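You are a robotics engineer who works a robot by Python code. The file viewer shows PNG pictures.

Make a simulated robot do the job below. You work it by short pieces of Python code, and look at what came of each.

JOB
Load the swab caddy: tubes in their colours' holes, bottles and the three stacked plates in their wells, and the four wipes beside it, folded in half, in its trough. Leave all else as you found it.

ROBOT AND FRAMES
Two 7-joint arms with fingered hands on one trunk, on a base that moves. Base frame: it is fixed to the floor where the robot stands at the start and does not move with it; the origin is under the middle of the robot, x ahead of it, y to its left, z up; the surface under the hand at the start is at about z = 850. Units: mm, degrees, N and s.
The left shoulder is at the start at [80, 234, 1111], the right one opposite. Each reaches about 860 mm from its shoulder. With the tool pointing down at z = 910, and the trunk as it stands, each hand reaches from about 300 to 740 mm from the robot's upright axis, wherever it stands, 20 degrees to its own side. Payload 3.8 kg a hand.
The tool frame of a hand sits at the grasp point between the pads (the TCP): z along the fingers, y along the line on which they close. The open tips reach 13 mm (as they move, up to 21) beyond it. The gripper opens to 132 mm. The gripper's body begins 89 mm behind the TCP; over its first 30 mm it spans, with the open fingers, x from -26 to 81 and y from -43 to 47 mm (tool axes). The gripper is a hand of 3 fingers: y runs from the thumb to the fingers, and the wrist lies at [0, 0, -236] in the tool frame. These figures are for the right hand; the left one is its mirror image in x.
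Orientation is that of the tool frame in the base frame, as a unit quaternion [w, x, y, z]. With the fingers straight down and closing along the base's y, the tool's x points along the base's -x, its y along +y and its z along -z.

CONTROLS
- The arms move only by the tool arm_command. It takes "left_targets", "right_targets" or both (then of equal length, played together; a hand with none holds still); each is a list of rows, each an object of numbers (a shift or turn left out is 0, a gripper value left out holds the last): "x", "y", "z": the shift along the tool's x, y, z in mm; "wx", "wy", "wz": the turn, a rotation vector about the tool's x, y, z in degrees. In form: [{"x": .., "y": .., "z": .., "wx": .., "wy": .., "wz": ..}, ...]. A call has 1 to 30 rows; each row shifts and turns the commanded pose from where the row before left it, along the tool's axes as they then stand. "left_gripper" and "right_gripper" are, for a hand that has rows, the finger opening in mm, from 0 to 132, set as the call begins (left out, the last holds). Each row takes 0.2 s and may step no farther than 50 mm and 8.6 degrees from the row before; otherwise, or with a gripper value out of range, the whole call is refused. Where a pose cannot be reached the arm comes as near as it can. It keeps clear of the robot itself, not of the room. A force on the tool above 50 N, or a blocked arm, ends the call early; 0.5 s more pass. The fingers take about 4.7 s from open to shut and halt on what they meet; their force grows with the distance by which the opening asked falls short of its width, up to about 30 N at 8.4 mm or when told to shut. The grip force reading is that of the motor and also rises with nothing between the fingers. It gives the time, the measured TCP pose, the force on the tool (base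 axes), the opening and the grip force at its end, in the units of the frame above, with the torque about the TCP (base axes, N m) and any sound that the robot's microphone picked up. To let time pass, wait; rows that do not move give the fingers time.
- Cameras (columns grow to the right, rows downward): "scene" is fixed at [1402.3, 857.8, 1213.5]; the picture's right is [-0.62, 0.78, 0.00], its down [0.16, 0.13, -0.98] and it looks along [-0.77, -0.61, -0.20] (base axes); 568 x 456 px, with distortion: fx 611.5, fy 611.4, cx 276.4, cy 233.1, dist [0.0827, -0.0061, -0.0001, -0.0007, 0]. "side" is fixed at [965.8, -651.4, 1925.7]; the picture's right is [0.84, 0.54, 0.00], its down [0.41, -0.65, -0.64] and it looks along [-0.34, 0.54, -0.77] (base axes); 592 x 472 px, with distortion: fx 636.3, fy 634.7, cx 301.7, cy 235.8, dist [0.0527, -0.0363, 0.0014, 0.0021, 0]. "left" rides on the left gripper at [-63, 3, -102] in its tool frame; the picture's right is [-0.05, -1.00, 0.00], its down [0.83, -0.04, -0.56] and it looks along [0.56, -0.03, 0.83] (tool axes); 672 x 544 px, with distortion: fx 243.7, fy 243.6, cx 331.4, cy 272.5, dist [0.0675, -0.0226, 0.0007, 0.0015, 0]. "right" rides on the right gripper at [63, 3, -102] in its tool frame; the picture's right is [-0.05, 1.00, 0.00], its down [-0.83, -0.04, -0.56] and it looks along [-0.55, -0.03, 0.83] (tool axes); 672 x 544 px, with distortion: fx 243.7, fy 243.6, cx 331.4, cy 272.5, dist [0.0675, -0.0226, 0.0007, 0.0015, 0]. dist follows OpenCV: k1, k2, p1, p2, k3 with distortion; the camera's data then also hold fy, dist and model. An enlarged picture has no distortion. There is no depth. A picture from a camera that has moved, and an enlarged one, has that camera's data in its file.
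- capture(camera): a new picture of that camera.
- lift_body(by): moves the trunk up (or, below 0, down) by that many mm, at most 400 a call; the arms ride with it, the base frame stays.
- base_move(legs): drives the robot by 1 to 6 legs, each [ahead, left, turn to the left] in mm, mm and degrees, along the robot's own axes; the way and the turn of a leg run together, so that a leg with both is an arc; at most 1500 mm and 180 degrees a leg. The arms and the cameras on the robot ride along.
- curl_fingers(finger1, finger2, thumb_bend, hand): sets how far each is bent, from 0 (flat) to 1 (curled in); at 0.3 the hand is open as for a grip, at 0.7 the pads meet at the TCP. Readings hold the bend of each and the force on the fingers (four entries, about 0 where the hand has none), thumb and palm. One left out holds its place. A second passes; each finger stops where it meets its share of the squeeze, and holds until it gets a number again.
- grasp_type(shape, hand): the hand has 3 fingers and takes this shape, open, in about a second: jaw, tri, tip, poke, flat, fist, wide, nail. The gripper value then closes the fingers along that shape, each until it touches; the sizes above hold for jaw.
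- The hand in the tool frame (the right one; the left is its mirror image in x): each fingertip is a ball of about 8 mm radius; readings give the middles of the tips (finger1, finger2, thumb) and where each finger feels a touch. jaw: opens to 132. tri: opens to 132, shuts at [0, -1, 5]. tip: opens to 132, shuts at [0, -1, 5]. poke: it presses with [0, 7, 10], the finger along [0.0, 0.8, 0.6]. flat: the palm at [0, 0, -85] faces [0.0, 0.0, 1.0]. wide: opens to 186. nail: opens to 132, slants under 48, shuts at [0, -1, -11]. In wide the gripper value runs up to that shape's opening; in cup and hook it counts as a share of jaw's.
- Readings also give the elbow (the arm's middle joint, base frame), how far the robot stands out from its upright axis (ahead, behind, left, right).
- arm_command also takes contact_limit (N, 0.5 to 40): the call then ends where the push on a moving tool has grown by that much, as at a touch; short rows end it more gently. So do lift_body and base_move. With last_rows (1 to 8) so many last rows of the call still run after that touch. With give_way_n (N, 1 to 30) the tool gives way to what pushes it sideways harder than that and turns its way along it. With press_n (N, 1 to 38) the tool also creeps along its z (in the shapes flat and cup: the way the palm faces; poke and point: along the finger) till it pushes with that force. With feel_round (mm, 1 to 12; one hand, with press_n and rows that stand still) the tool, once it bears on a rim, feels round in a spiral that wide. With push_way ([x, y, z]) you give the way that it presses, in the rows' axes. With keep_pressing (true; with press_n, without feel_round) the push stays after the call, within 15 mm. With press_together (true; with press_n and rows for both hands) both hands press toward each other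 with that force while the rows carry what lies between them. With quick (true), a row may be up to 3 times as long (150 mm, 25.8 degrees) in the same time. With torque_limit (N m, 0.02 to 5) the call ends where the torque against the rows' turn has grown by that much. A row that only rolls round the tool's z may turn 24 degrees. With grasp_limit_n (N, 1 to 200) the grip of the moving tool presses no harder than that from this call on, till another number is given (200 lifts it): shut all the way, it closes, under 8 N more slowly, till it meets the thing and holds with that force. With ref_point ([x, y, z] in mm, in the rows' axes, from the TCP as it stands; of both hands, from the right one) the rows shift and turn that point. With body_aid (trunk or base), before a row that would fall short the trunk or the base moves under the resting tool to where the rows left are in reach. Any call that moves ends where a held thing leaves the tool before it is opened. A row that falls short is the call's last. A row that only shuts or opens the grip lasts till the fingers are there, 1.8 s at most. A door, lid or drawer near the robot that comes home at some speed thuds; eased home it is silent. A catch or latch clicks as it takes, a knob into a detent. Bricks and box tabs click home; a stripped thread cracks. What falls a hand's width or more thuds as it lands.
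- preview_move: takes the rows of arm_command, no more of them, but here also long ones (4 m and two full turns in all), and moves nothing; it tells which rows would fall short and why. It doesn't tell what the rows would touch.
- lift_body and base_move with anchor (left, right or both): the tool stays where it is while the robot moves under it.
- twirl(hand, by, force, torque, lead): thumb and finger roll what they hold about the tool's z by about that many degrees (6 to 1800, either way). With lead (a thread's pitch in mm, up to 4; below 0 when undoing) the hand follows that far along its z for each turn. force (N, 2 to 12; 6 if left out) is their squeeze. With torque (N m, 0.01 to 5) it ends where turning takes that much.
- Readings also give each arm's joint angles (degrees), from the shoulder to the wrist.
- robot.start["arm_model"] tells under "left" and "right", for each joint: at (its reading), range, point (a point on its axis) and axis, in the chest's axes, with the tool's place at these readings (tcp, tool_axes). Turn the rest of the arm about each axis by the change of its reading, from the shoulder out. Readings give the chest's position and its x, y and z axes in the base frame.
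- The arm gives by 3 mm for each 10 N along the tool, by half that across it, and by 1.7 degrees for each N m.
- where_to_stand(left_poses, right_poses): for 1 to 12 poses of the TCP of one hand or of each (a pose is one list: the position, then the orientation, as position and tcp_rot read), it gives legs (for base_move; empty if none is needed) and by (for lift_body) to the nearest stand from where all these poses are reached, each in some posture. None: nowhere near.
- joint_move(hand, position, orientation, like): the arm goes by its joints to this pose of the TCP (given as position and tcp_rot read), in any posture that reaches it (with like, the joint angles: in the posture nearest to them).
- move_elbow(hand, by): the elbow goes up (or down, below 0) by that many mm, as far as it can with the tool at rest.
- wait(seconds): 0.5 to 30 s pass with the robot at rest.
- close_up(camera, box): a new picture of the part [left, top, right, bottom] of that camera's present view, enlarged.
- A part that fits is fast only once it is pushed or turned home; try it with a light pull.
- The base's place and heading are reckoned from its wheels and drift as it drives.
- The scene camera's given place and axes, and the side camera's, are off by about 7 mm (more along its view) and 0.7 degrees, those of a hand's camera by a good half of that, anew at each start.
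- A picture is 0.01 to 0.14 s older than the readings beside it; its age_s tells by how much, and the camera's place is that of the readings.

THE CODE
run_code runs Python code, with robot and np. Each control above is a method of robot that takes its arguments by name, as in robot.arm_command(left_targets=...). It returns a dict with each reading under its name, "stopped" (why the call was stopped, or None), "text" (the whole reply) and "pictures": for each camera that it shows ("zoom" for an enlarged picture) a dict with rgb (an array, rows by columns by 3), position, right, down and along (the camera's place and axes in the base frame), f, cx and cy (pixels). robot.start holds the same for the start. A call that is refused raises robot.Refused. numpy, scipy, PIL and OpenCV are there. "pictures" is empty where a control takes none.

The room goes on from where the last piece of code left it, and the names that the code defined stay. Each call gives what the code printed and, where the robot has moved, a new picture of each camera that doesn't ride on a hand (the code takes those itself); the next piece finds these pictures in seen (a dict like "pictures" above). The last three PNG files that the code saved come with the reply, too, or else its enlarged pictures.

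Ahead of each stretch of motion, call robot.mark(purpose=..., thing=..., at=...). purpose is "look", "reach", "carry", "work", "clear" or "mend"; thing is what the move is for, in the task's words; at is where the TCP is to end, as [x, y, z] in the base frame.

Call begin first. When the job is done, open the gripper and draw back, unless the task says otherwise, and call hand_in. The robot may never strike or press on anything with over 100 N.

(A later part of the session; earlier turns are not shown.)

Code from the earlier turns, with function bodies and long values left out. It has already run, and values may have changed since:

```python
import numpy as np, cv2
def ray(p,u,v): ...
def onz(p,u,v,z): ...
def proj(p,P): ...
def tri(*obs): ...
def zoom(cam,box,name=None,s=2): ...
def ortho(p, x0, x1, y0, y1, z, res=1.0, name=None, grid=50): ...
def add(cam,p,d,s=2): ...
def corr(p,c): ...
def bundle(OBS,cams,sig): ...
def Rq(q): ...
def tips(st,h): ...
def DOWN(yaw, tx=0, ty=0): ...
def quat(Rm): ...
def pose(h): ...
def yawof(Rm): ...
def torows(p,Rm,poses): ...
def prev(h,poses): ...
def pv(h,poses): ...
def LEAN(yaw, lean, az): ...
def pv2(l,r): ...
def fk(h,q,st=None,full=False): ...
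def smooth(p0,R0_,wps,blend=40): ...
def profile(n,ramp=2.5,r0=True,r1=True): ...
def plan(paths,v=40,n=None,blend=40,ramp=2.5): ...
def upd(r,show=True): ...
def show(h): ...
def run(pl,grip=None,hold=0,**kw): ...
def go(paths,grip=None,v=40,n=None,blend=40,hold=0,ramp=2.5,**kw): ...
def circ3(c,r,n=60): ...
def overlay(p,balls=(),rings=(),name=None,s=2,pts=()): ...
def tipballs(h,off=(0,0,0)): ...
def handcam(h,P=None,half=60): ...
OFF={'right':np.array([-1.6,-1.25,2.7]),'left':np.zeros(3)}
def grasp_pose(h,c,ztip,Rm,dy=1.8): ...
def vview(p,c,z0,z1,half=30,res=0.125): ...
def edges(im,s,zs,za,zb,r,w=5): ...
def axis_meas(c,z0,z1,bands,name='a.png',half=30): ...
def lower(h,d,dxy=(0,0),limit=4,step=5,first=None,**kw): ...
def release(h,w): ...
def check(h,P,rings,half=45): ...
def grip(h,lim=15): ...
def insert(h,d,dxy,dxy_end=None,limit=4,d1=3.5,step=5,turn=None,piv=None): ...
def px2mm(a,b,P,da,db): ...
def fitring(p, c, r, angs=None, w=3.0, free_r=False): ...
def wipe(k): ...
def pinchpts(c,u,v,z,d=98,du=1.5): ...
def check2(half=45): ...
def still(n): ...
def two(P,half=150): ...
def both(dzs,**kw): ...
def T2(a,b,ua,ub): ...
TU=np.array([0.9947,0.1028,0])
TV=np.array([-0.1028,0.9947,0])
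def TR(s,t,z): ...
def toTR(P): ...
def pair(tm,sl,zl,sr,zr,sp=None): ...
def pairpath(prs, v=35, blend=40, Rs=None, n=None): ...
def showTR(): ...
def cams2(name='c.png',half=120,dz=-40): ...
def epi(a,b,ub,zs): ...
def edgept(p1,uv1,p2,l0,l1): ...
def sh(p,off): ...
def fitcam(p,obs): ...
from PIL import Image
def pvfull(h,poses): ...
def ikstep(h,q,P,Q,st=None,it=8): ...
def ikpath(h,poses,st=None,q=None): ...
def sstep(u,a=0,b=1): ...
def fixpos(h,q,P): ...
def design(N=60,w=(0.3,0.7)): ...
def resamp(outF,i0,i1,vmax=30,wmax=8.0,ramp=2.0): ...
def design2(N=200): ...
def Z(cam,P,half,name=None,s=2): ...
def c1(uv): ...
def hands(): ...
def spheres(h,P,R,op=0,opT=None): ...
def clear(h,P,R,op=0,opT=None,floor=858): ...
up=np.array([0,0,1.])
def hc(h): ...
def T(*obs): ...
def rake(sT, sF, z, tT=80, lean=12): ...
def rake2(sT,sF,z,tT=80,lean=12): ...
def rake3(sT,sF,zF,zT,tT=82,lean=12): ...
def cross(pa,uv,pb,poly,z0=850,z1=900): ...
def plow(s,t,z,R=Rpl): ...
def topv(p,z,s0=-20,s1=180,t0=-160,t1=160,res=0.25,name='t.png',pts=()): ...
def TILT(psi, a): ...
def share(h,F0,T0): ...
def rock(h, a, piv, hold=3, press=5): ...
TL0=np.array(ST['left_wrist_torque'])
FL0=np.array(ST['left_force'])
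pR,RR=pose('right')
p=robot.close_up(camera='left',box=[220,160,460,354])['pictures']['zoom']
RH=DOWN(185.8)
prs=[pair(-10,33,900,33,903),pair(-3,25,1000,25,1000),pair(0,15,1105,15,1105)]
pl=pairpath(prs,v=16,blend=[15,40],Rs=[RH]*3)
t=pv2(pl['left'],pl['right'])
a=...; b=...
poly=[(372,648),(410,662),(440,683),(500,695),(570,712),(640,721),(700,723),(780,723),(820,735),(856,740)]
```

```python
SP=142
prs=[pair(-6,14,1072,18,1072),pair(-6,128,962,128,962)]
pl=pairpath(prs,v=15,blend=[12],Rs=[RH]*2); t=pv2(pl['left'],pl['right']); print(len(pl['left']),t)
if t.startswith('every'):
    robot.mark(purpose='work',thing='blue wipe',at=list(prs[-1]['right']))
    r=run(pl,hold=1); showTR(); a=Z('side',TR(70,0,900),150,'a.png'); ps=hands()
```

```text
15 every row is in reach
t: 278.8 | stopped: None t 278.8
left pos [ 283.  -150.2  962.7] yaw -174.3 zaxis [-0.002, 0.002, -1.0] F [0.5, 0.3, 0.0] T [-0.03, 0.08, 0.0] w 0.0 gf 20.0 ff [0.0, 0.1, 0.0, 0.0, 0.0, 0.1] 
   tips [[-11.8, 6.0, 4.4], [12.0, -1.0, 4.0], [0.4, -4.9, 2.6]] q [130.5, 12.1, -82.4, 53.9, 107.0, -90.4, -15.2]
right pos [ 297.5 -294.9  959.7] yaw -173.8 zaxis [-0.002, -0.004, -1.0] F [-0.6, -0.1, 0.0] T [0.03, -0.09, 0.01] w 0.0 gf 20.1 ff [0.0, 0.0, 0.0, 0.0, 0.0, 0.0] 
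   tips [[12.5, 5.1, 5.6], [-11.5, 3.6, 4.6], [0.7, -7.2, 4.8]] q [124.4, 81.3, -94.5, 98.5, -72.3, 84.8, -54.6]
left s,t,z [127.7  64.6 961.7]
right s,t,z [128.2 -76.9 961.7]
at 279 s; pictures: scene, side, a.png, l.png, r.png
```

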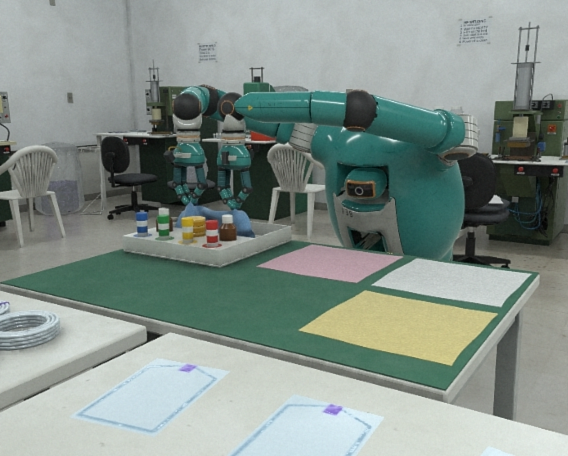

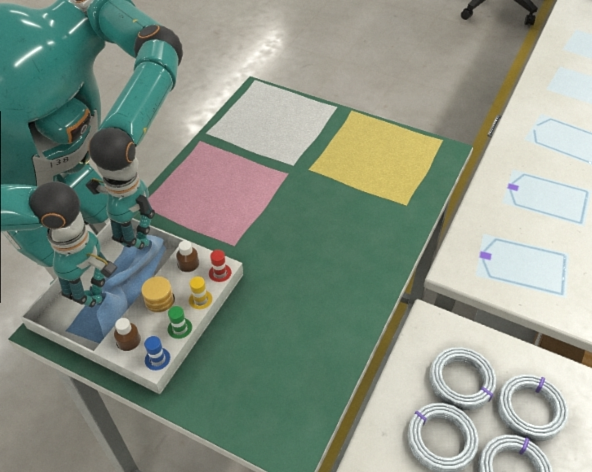

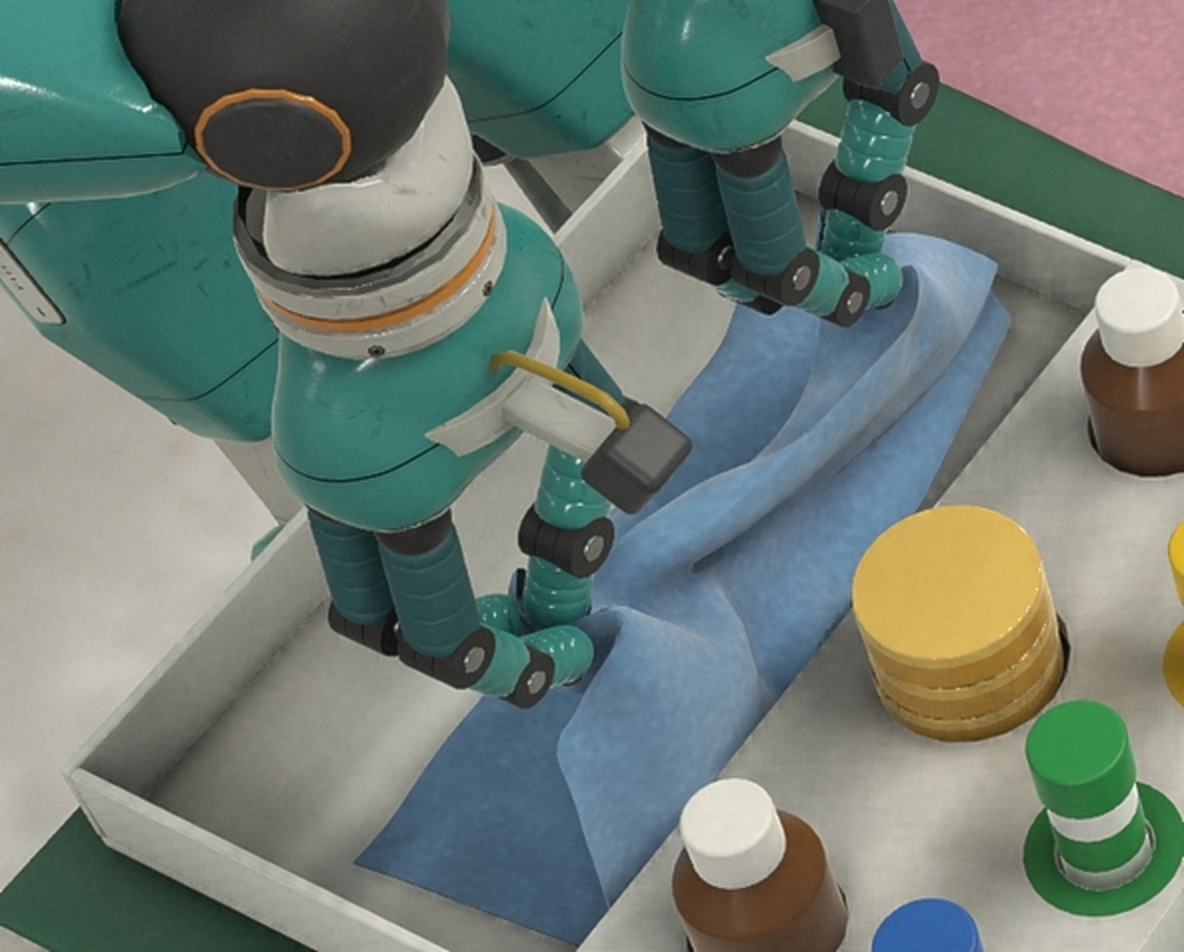

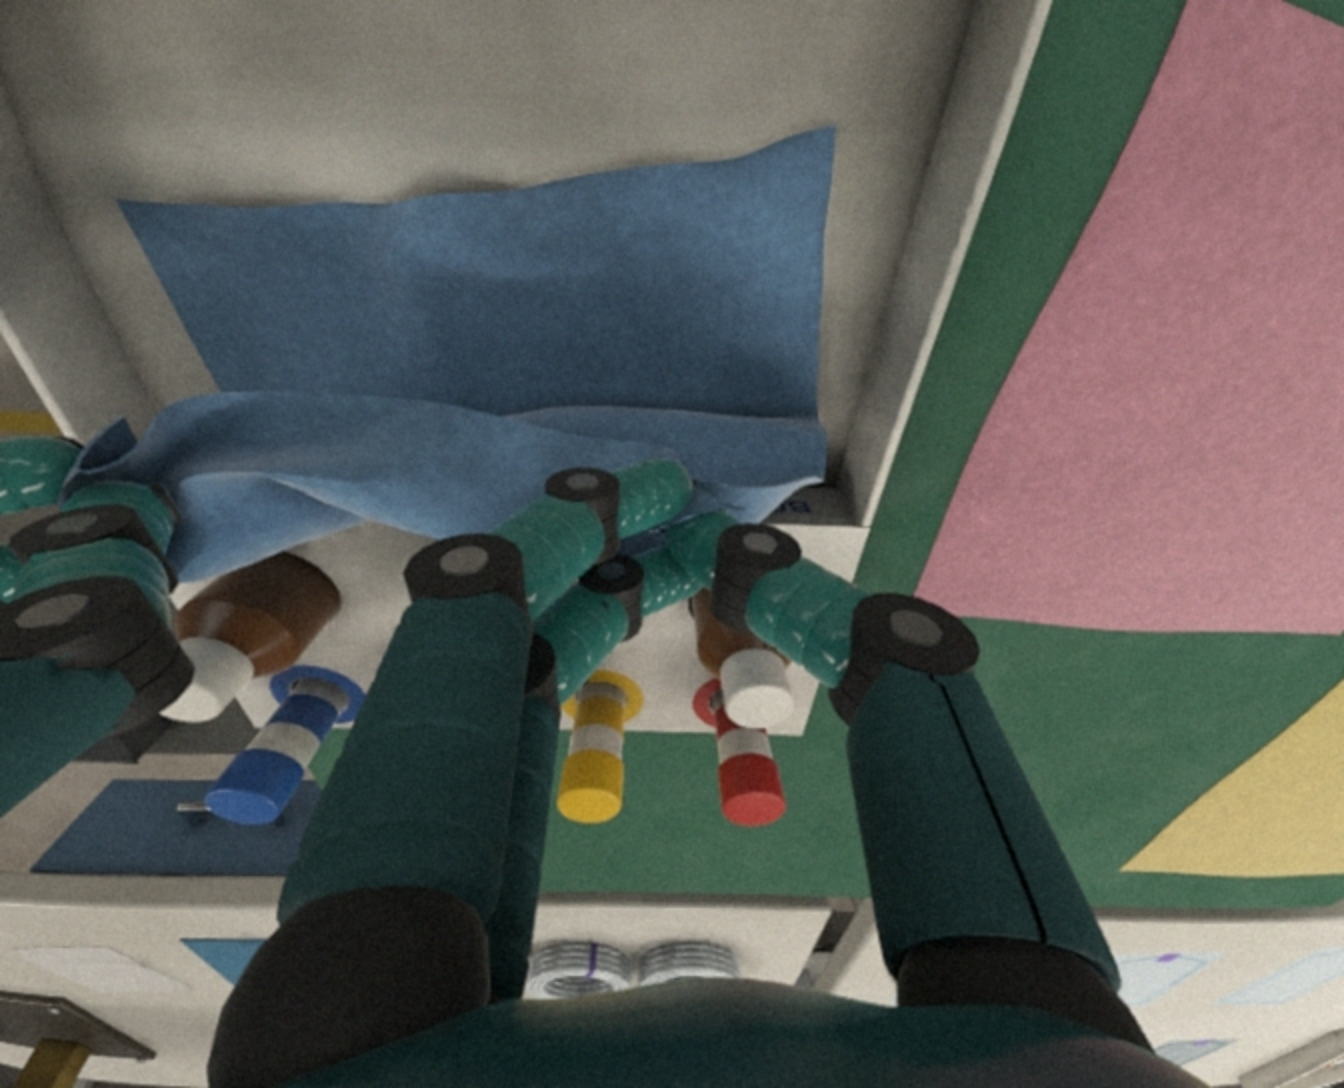

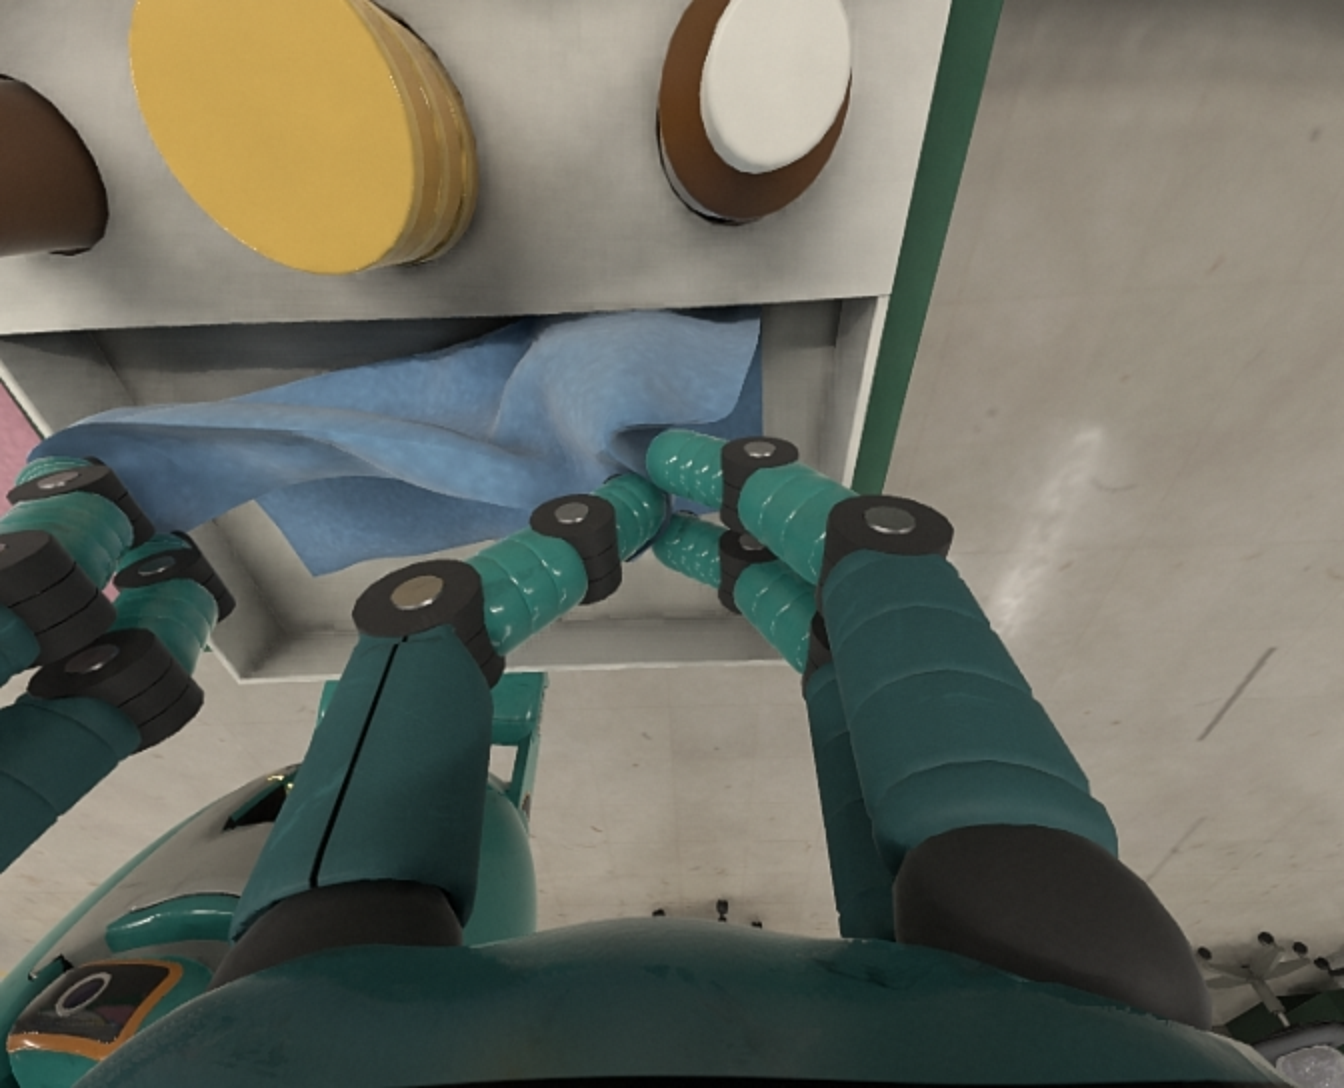

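```python
plf,pr=hc('left'),hc('right')
print('BR',toTR(onz(a,*c1((355,863)),859)),toTR(onz(plf,*c1((117,199)),859)))
print('BL',toTR(onz(plf,*c1((835,126)),859)),toTR(onz(pr,*c1((315,576)),859)))
for uv in((250,207),(400,202),(520,187),(640,167),(740,158)): print('edge',toTR(onz(plf,*c1(uv),859)))
print('foldL',toTR(onz(a,*c1((1010,322)),863)),toTR(onz(plf,*c1((818,418)),860)))
print('foldR',T((a,(608,905)),(pr,(760,320))))
print('kinkR',T((a,(558,750)),(pr,(722,418))))
print('kinkL',T((a,(997,265)),(plf,(825,480))))
for uv in((950,440),(920,505)): print('fold',toTR(onz(a,*c1(uv),863)))
for uv in((270,392),(400,360),(520,325)): print('fold',toTR(onz(pr,*c1(uv),863)))
b=Z('scene',TR(120,0,920),130,'b.png')
```

```text
BR [  67.4 -123.6  859. ] [  73.2 -119.1  859. ]
BL [ 42.  114.3 859. ] [ 43.9 107.1 859. ]
edge [ 73.1 -76.2 859. ]
edge [ 68.4 -26.4 859. ]
edge [ 61.8  14.  859. ]
edge [ 54.5  53.6 859. ]
edge [ 50.7  85.8 859. ]
foldL [125.9 127.7 863. ] [133.5 131.  860. ]
foldR (array([ 158.6, -110.9,  884.5]), [1.7, 1.7])
kinkR (array([141.3, -94.1, 928.6]), [1.7, 1.7])
kinkL (array([137.6, 119.1, 910. ]), [2.1, 2.1])
fold [136.   79.7 863. ]
fold [142.2  54.6 863. ]
fold [137.7  80.5 863. ]
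fold [148.1  25.5 863. ]
fold [158.8 -23.5 863. ]
at 279 s; pictures: b.png
```

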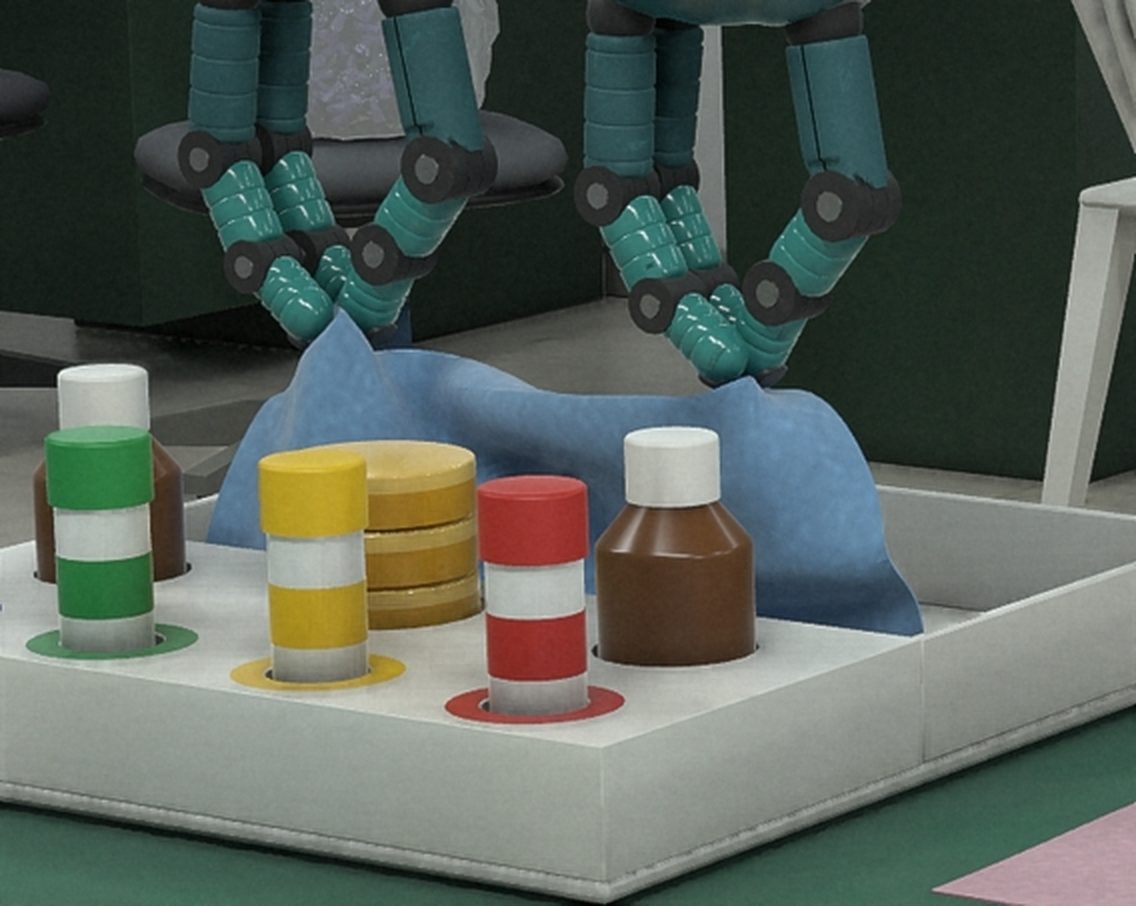

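```python
prs=[pair(-4,85,990,78,990),pair(-2,32,1000,12,1000)]
pl=pairpath(prs,v=15,blend=[30],Rs=[RH]*2); t=pv2(pl['left'],pl['right']); print(len(pl['left']),t)
def lowedge():
    global a,ps,plf,pr
    a=Z('side',TR(70,0,900),150,'a.png'); ps=hands(); plf,pr=hc('left'),hc('right')
if t.startswith('every'):
    robot.mark(purpose='work',thing='blue wipe',at=list(prs[-1]['right']))
    r=run(pl,hold=1); showTR(); lowedge()
```

```text
11 every row is in reach
t: 281.9 | stopped: None t 281.9
left pos [ 187.1 -156.2 1001.5] yaw -174.3 zaxis [0.0, 0.0, -1.0] F [0.7, -0.1, 0.1] T [0.03, 0.11, 0.0] w 0.0 gf 20.2 ff [0.0, 0.0, 0.0, 0.0, 0.0, 0.0] 
   tips [[-11.8, 6.0, 4.4], [12.0, -1.0, 4.0], [0.4, -4.9, 2.6]] q [135.7, 17.8, -79.5, 76.3, 111.4, -89.2, 3.0]
right pos [ 181.5 -301.9  998.2] yaw -174.4 zaxis [-0.004, 0.006, -1.0] F [-0.3, -0.1, 0.2] T [0.02, -0.05, 0.01] w 0.0 gf 19.6 ff [0.0, 0.0, 0.0, 0.1, 0.1, 0.0] 
   tips [[12.5, 5.1, 5.6], [-11.5, 3.6, 4.6], [0.7, -7.2, 4.8]] q [131.2, 98.0, -92.4, 122.4, -68.1, 89.5, -44.8]
left s,t,z [  31.7   68.5 1000.5]
right s,t,z [  12.1  -71.9 1000.2]
at 282 s; pictures: scene, side, a.png, l.png, r.png
```

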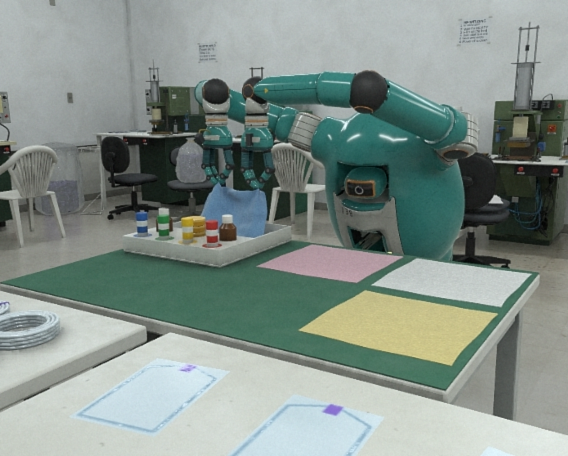

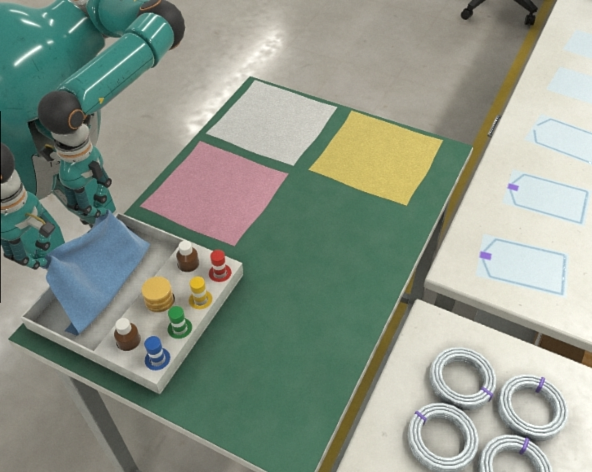

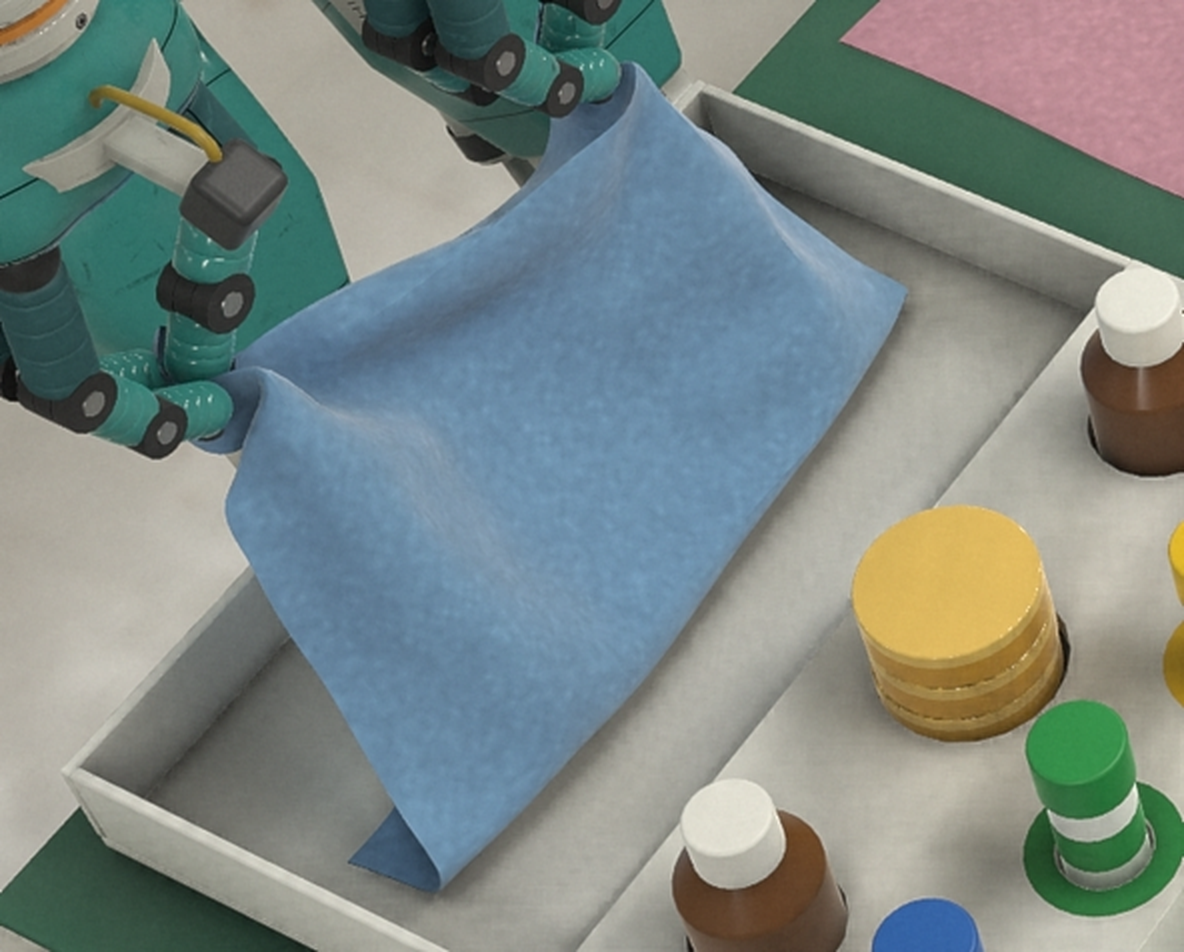

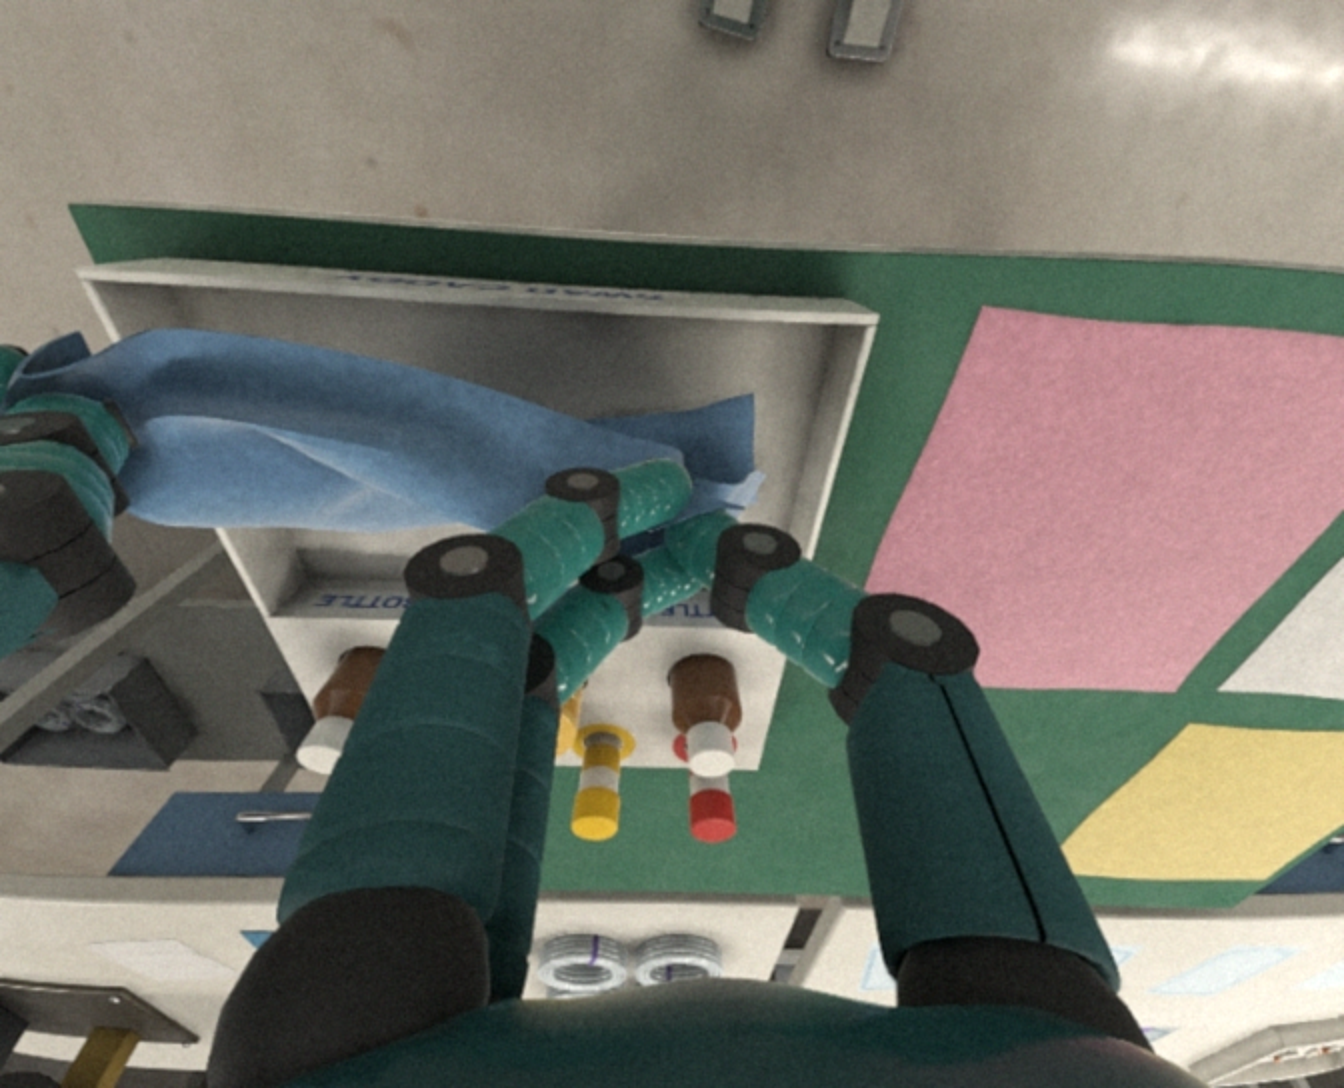

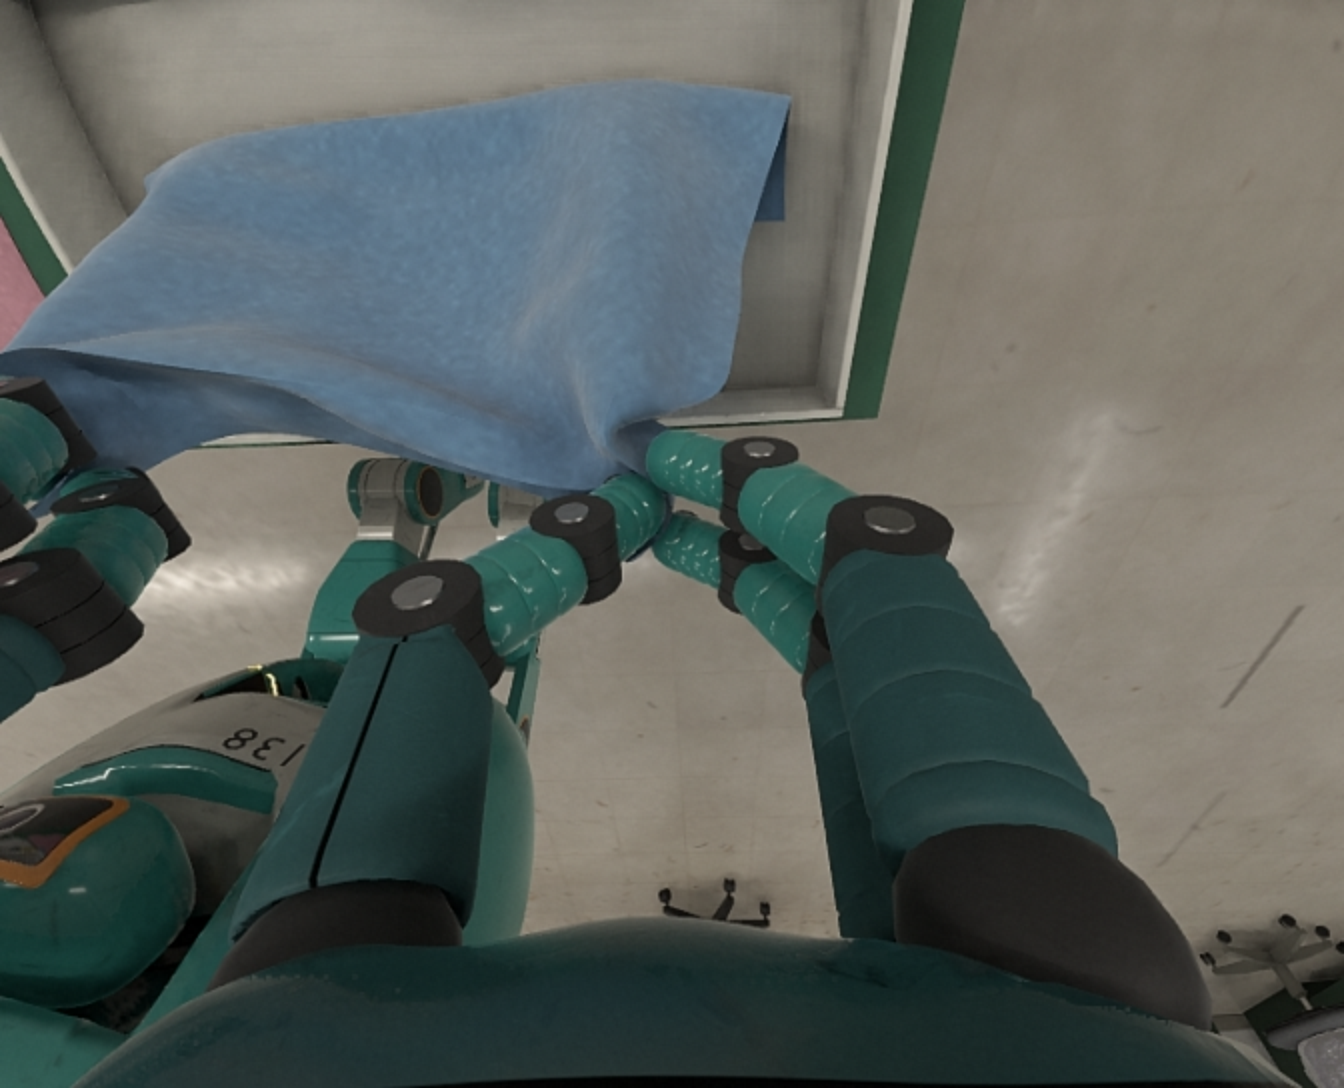

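```python
prs=[pair(0,20,1078,15,1078),pair(2,-26,1077,-36,1077)]
pl=pairpath(prs,v=14,blend=[12],Rs=[RH]*2); t=pv2(pl['left'],pl['right']); print(len(pl['left']),t)
if t.startswith('every'):
    robot.mark(purpose='work',thing='blue wipe',at=list(prs[-1]['right']))
    r=run(pl,hold=2); showTR(); a,b=two(TR(30,0,940),160); p=robot.capture(camera='right')['pictures']['right']; Image.fromarray(p['rgb']).resize((1344,1088),Image.BICUBIC).save('r.png')
```

```text
12 every row is in reach
t: 285.3 | stopped: None t 285.3
left pos [ 129.1 -157.6 1077.2] yaw -174.3 zaxis [0.0, 0.0, -1.0] F [0.6, 0.5, 0.4] T [-0.05, 0.1, 0.0] w 0.0 gf 20.7 ff [0.0, 0.0, 0.0, 0.1, 0.0, 0.0] 
   tips [[-11.8, 6.0, 4.4], [11.9, -0.2, 2.5], [0.4, -4.9, 2.6]] q [144.3, 19.5, -74.5, 79.9, 119.0, -93.8, 9.4]
right pos [ 132.7 -303.4 1074.2] yaw -174.5 zaxis [-0.0, 0.002, -1.0] F [-0.7, -0.3, -0.1] T [0.06, -0.12, 0.01] w 0.0 gf 20.5 ff [0.0, 0.0, 0.1, 0.1, 0.0, 0.0] 
   tips [[12.5, 5.1, 5.6], [-11.5, 3.6, 4.6], [0.7, -7.2, 4.8]] q [138.2, 102.3, -83.0, 124.4, -58.3, 102.3, -40.9]
left s,t,z [ -26.1   73.1 1076.2]
right s,t,z [ -36.6  -68.4 1076.2]
at 286 s; pictures: scene, side, a.png, b.png, r.png
```

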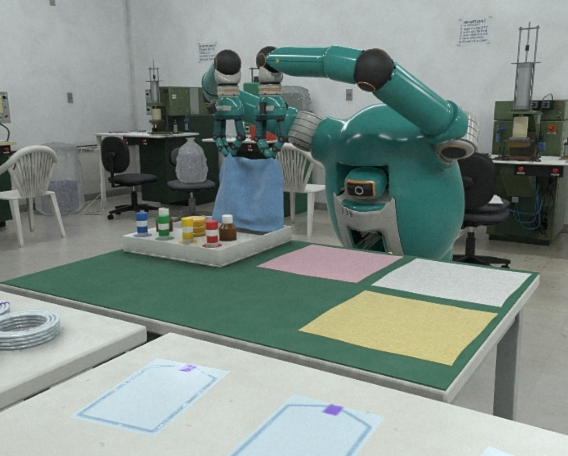

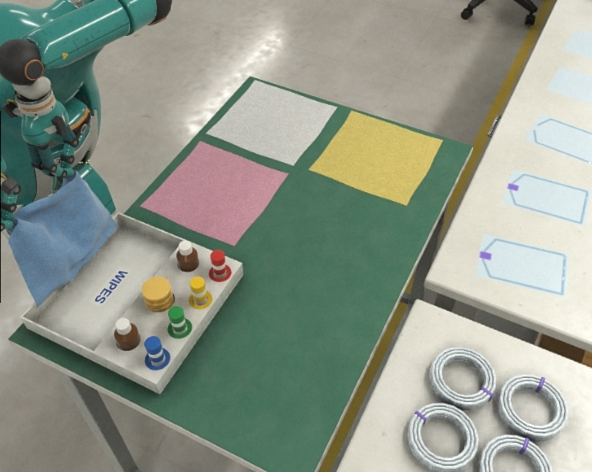

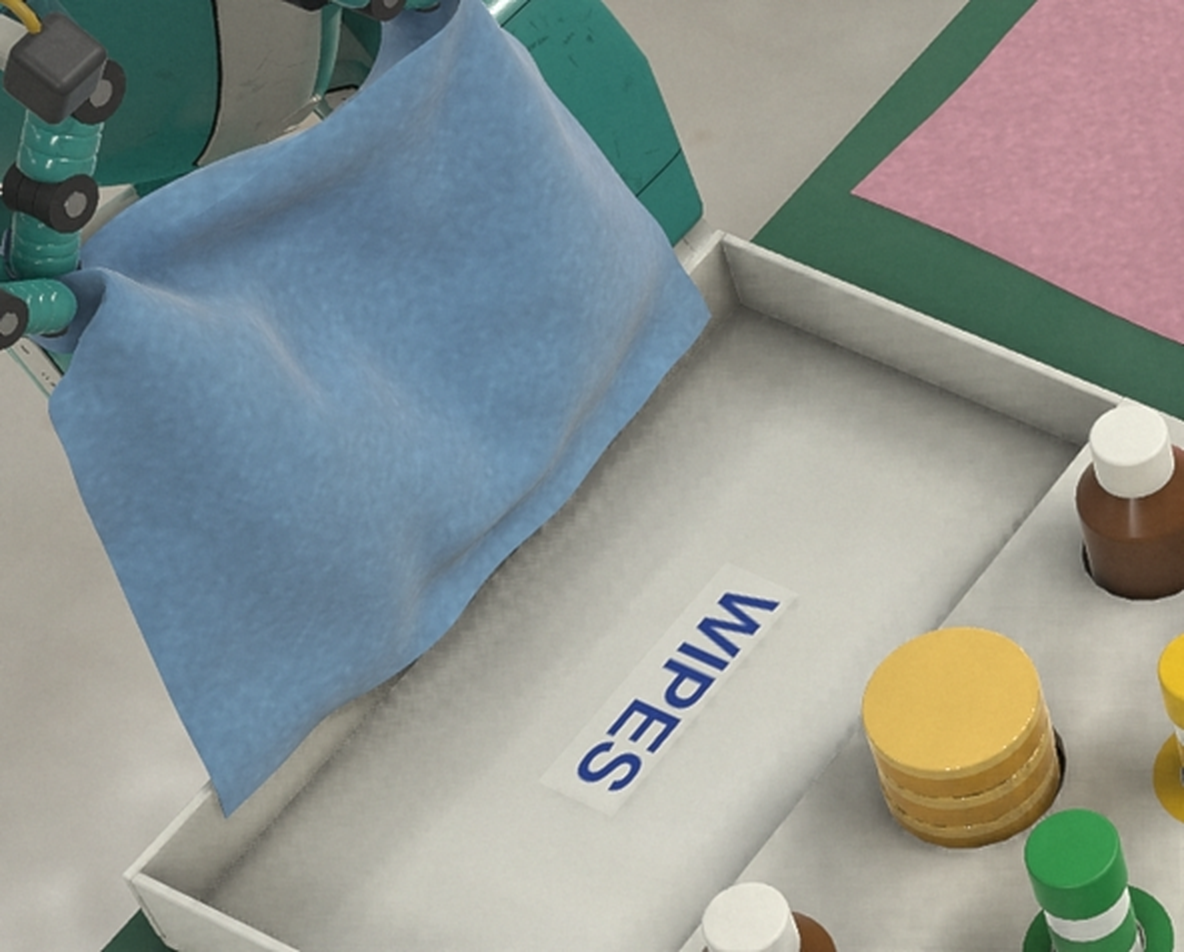

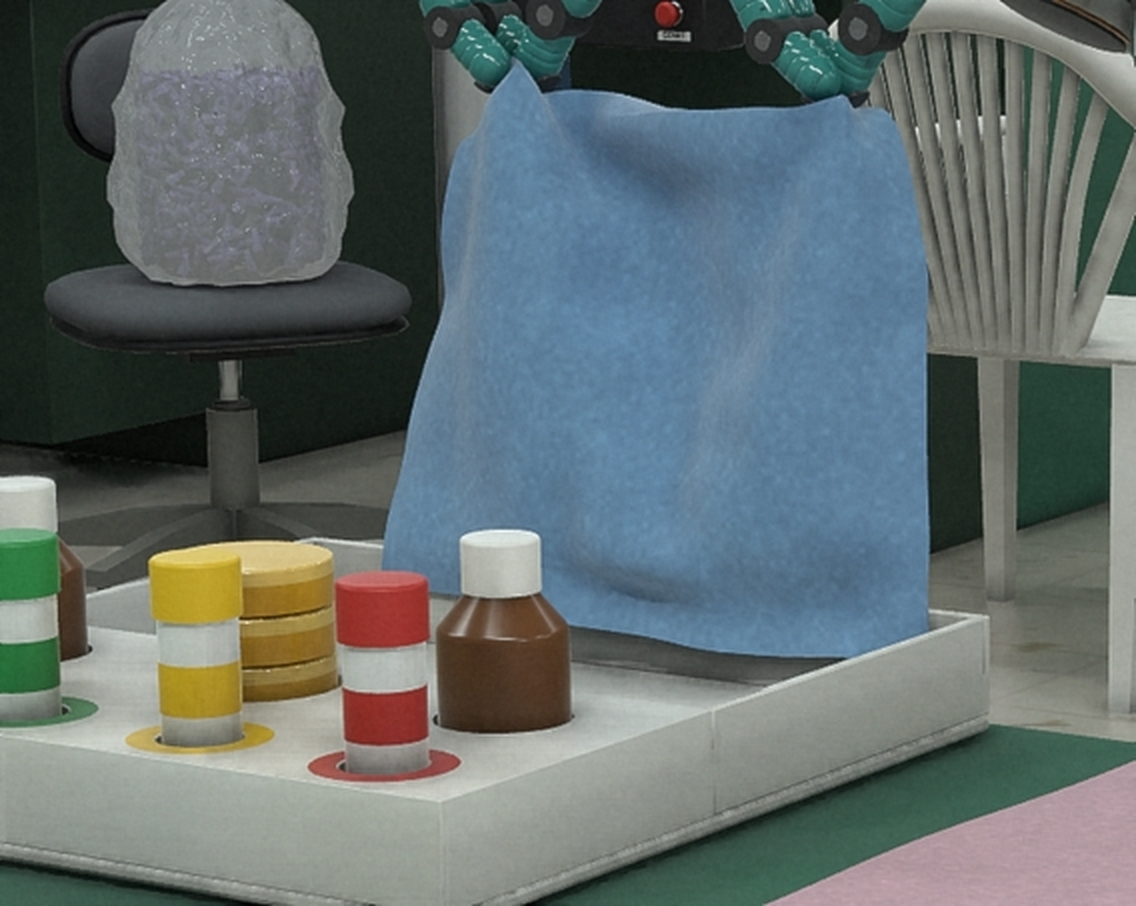

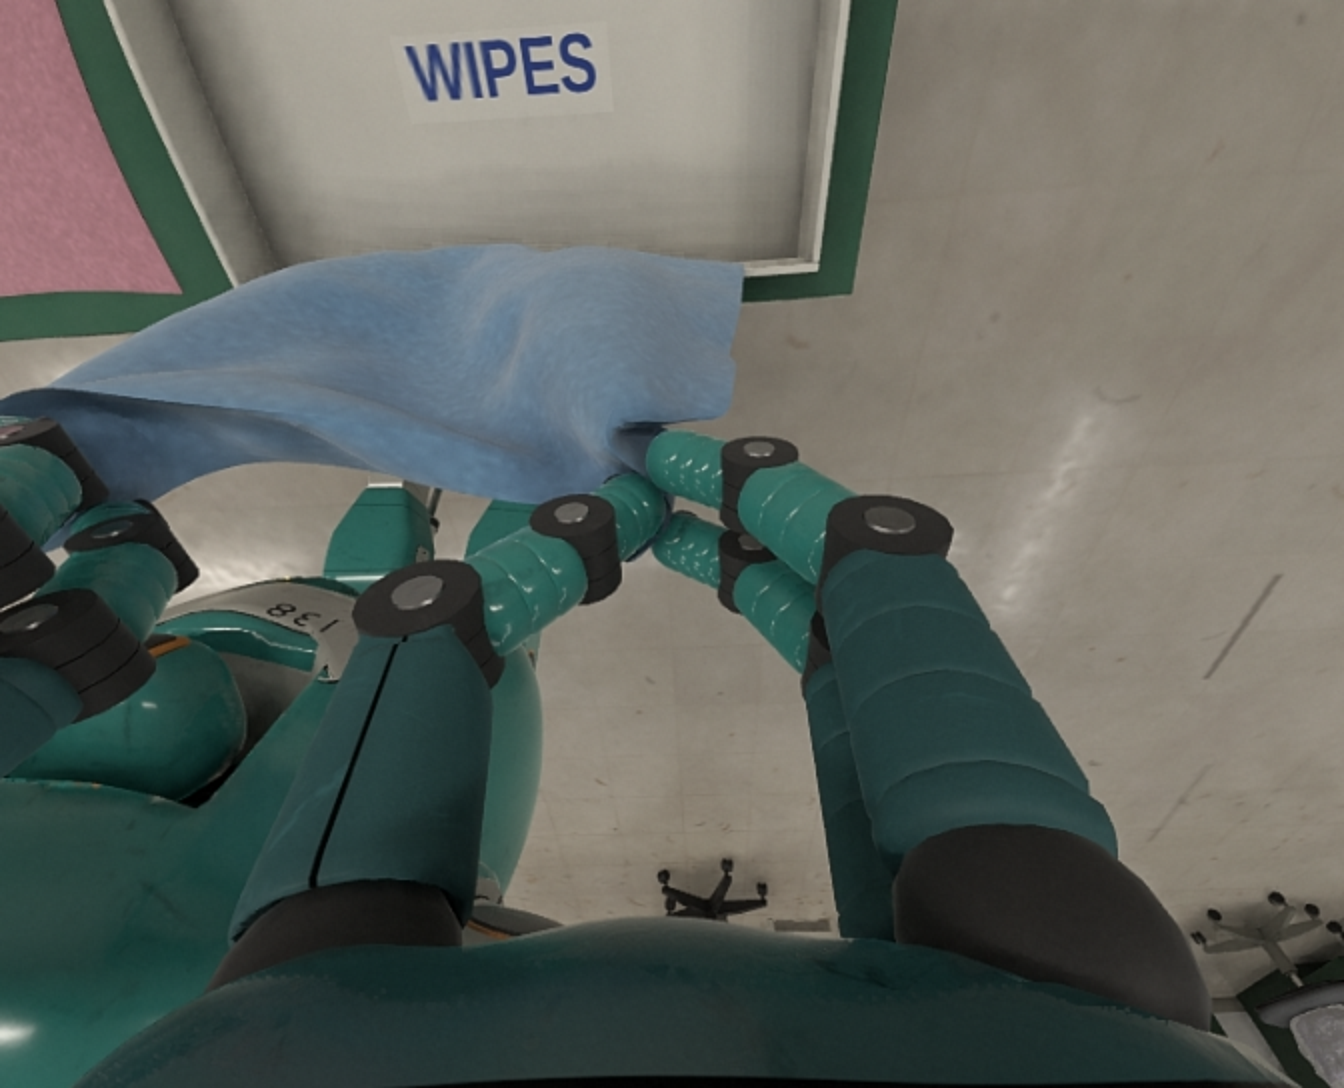

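```python
prs=[pair(0,-16,1066,-27,1056),pair(0,122,938,118,932),pair(0,106,902,104,900),pair(0,62,888,62,888)]
for q in prs[1:]: print([clear(h,q[h],RH,4) for h in q])
pl=pairpath(prs,v=16,blend=[8,20,20],Rs=[RH]*4); t=pv2(pl['left'],pl['right']); print(len(pl['left']),t)
if t.startswith('every'):
    robot.mark(purpose='work',thing='blue wipe',at=list(prs[-1]['right']))
    r=run(pl,hold=1); showTR(); lowedge()
```

```text
[{'near': 108, 'side': 62, 'deck': 41, 'items': 41, 'floor': 66}, {'near': 102, 'side': 58, 'deck': 39, 'items': 38, 'floor': 60}]
[{'near': 83, 'side': 41, 'deck': 36, 'items': 46, 'floor': 30}, {'near': 80, 'side': 41, 'deck': 37, 'items': 41, 'floor': 28}]
[{'near': 37, 'side': 35, 'deck': 76, 'items': 88, 'floor': 16}, {'near': 37, 'side': 35, 'deck': 76, 'items': 57, 'floor': 16}]
21 every row is in reach
t: 290.2 | stopped: None t 290.2
left pos [ 217.4 -151.   889.4] yaw -173.9 zaxis [0.002, -0.004, -1.0] F [0.4, 0.4, 0.2] T [-0.03, 0.05, 0.0] w 0.0 gf 19.9 ff [0.1, 0.0, 0.0, 0.1, 0.0, 0.1] 
   tips [[-11.8, 6.0, 4.4], [11.9, -0.2, 2.5], [0.4, -4.9, 2.6]] q [126.5, 15.5, -86.8, 75.7, 103.9, -80.0, 1.0]
right pos [ 231.8 -296.   886.8] yaw -173.8 zaxis [0.01, -0.001, -1.0] F [-0.2, -0.4, 0.0] T [0.07, -0.03, 0.0] w 0.0 gf 20.2 ff [0.0, 0.1, 0.0, 0.0, 0.1, 0.0] 
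   tips [[12.5, 5.1, 5.6], [-11.5, 3.6, 4.6], [0.7, -7.2, 4.8]] q [120.1, 88.8, -100.0, 117.0, -79.8, 73.6, -45.5]
left s,t,z [ 62.4  70.6 888.4]
right s,t,z [ 62.7 -71.2 888.8]
at 290 s; pictures: scene, side, a.png, l.png, r.png
```

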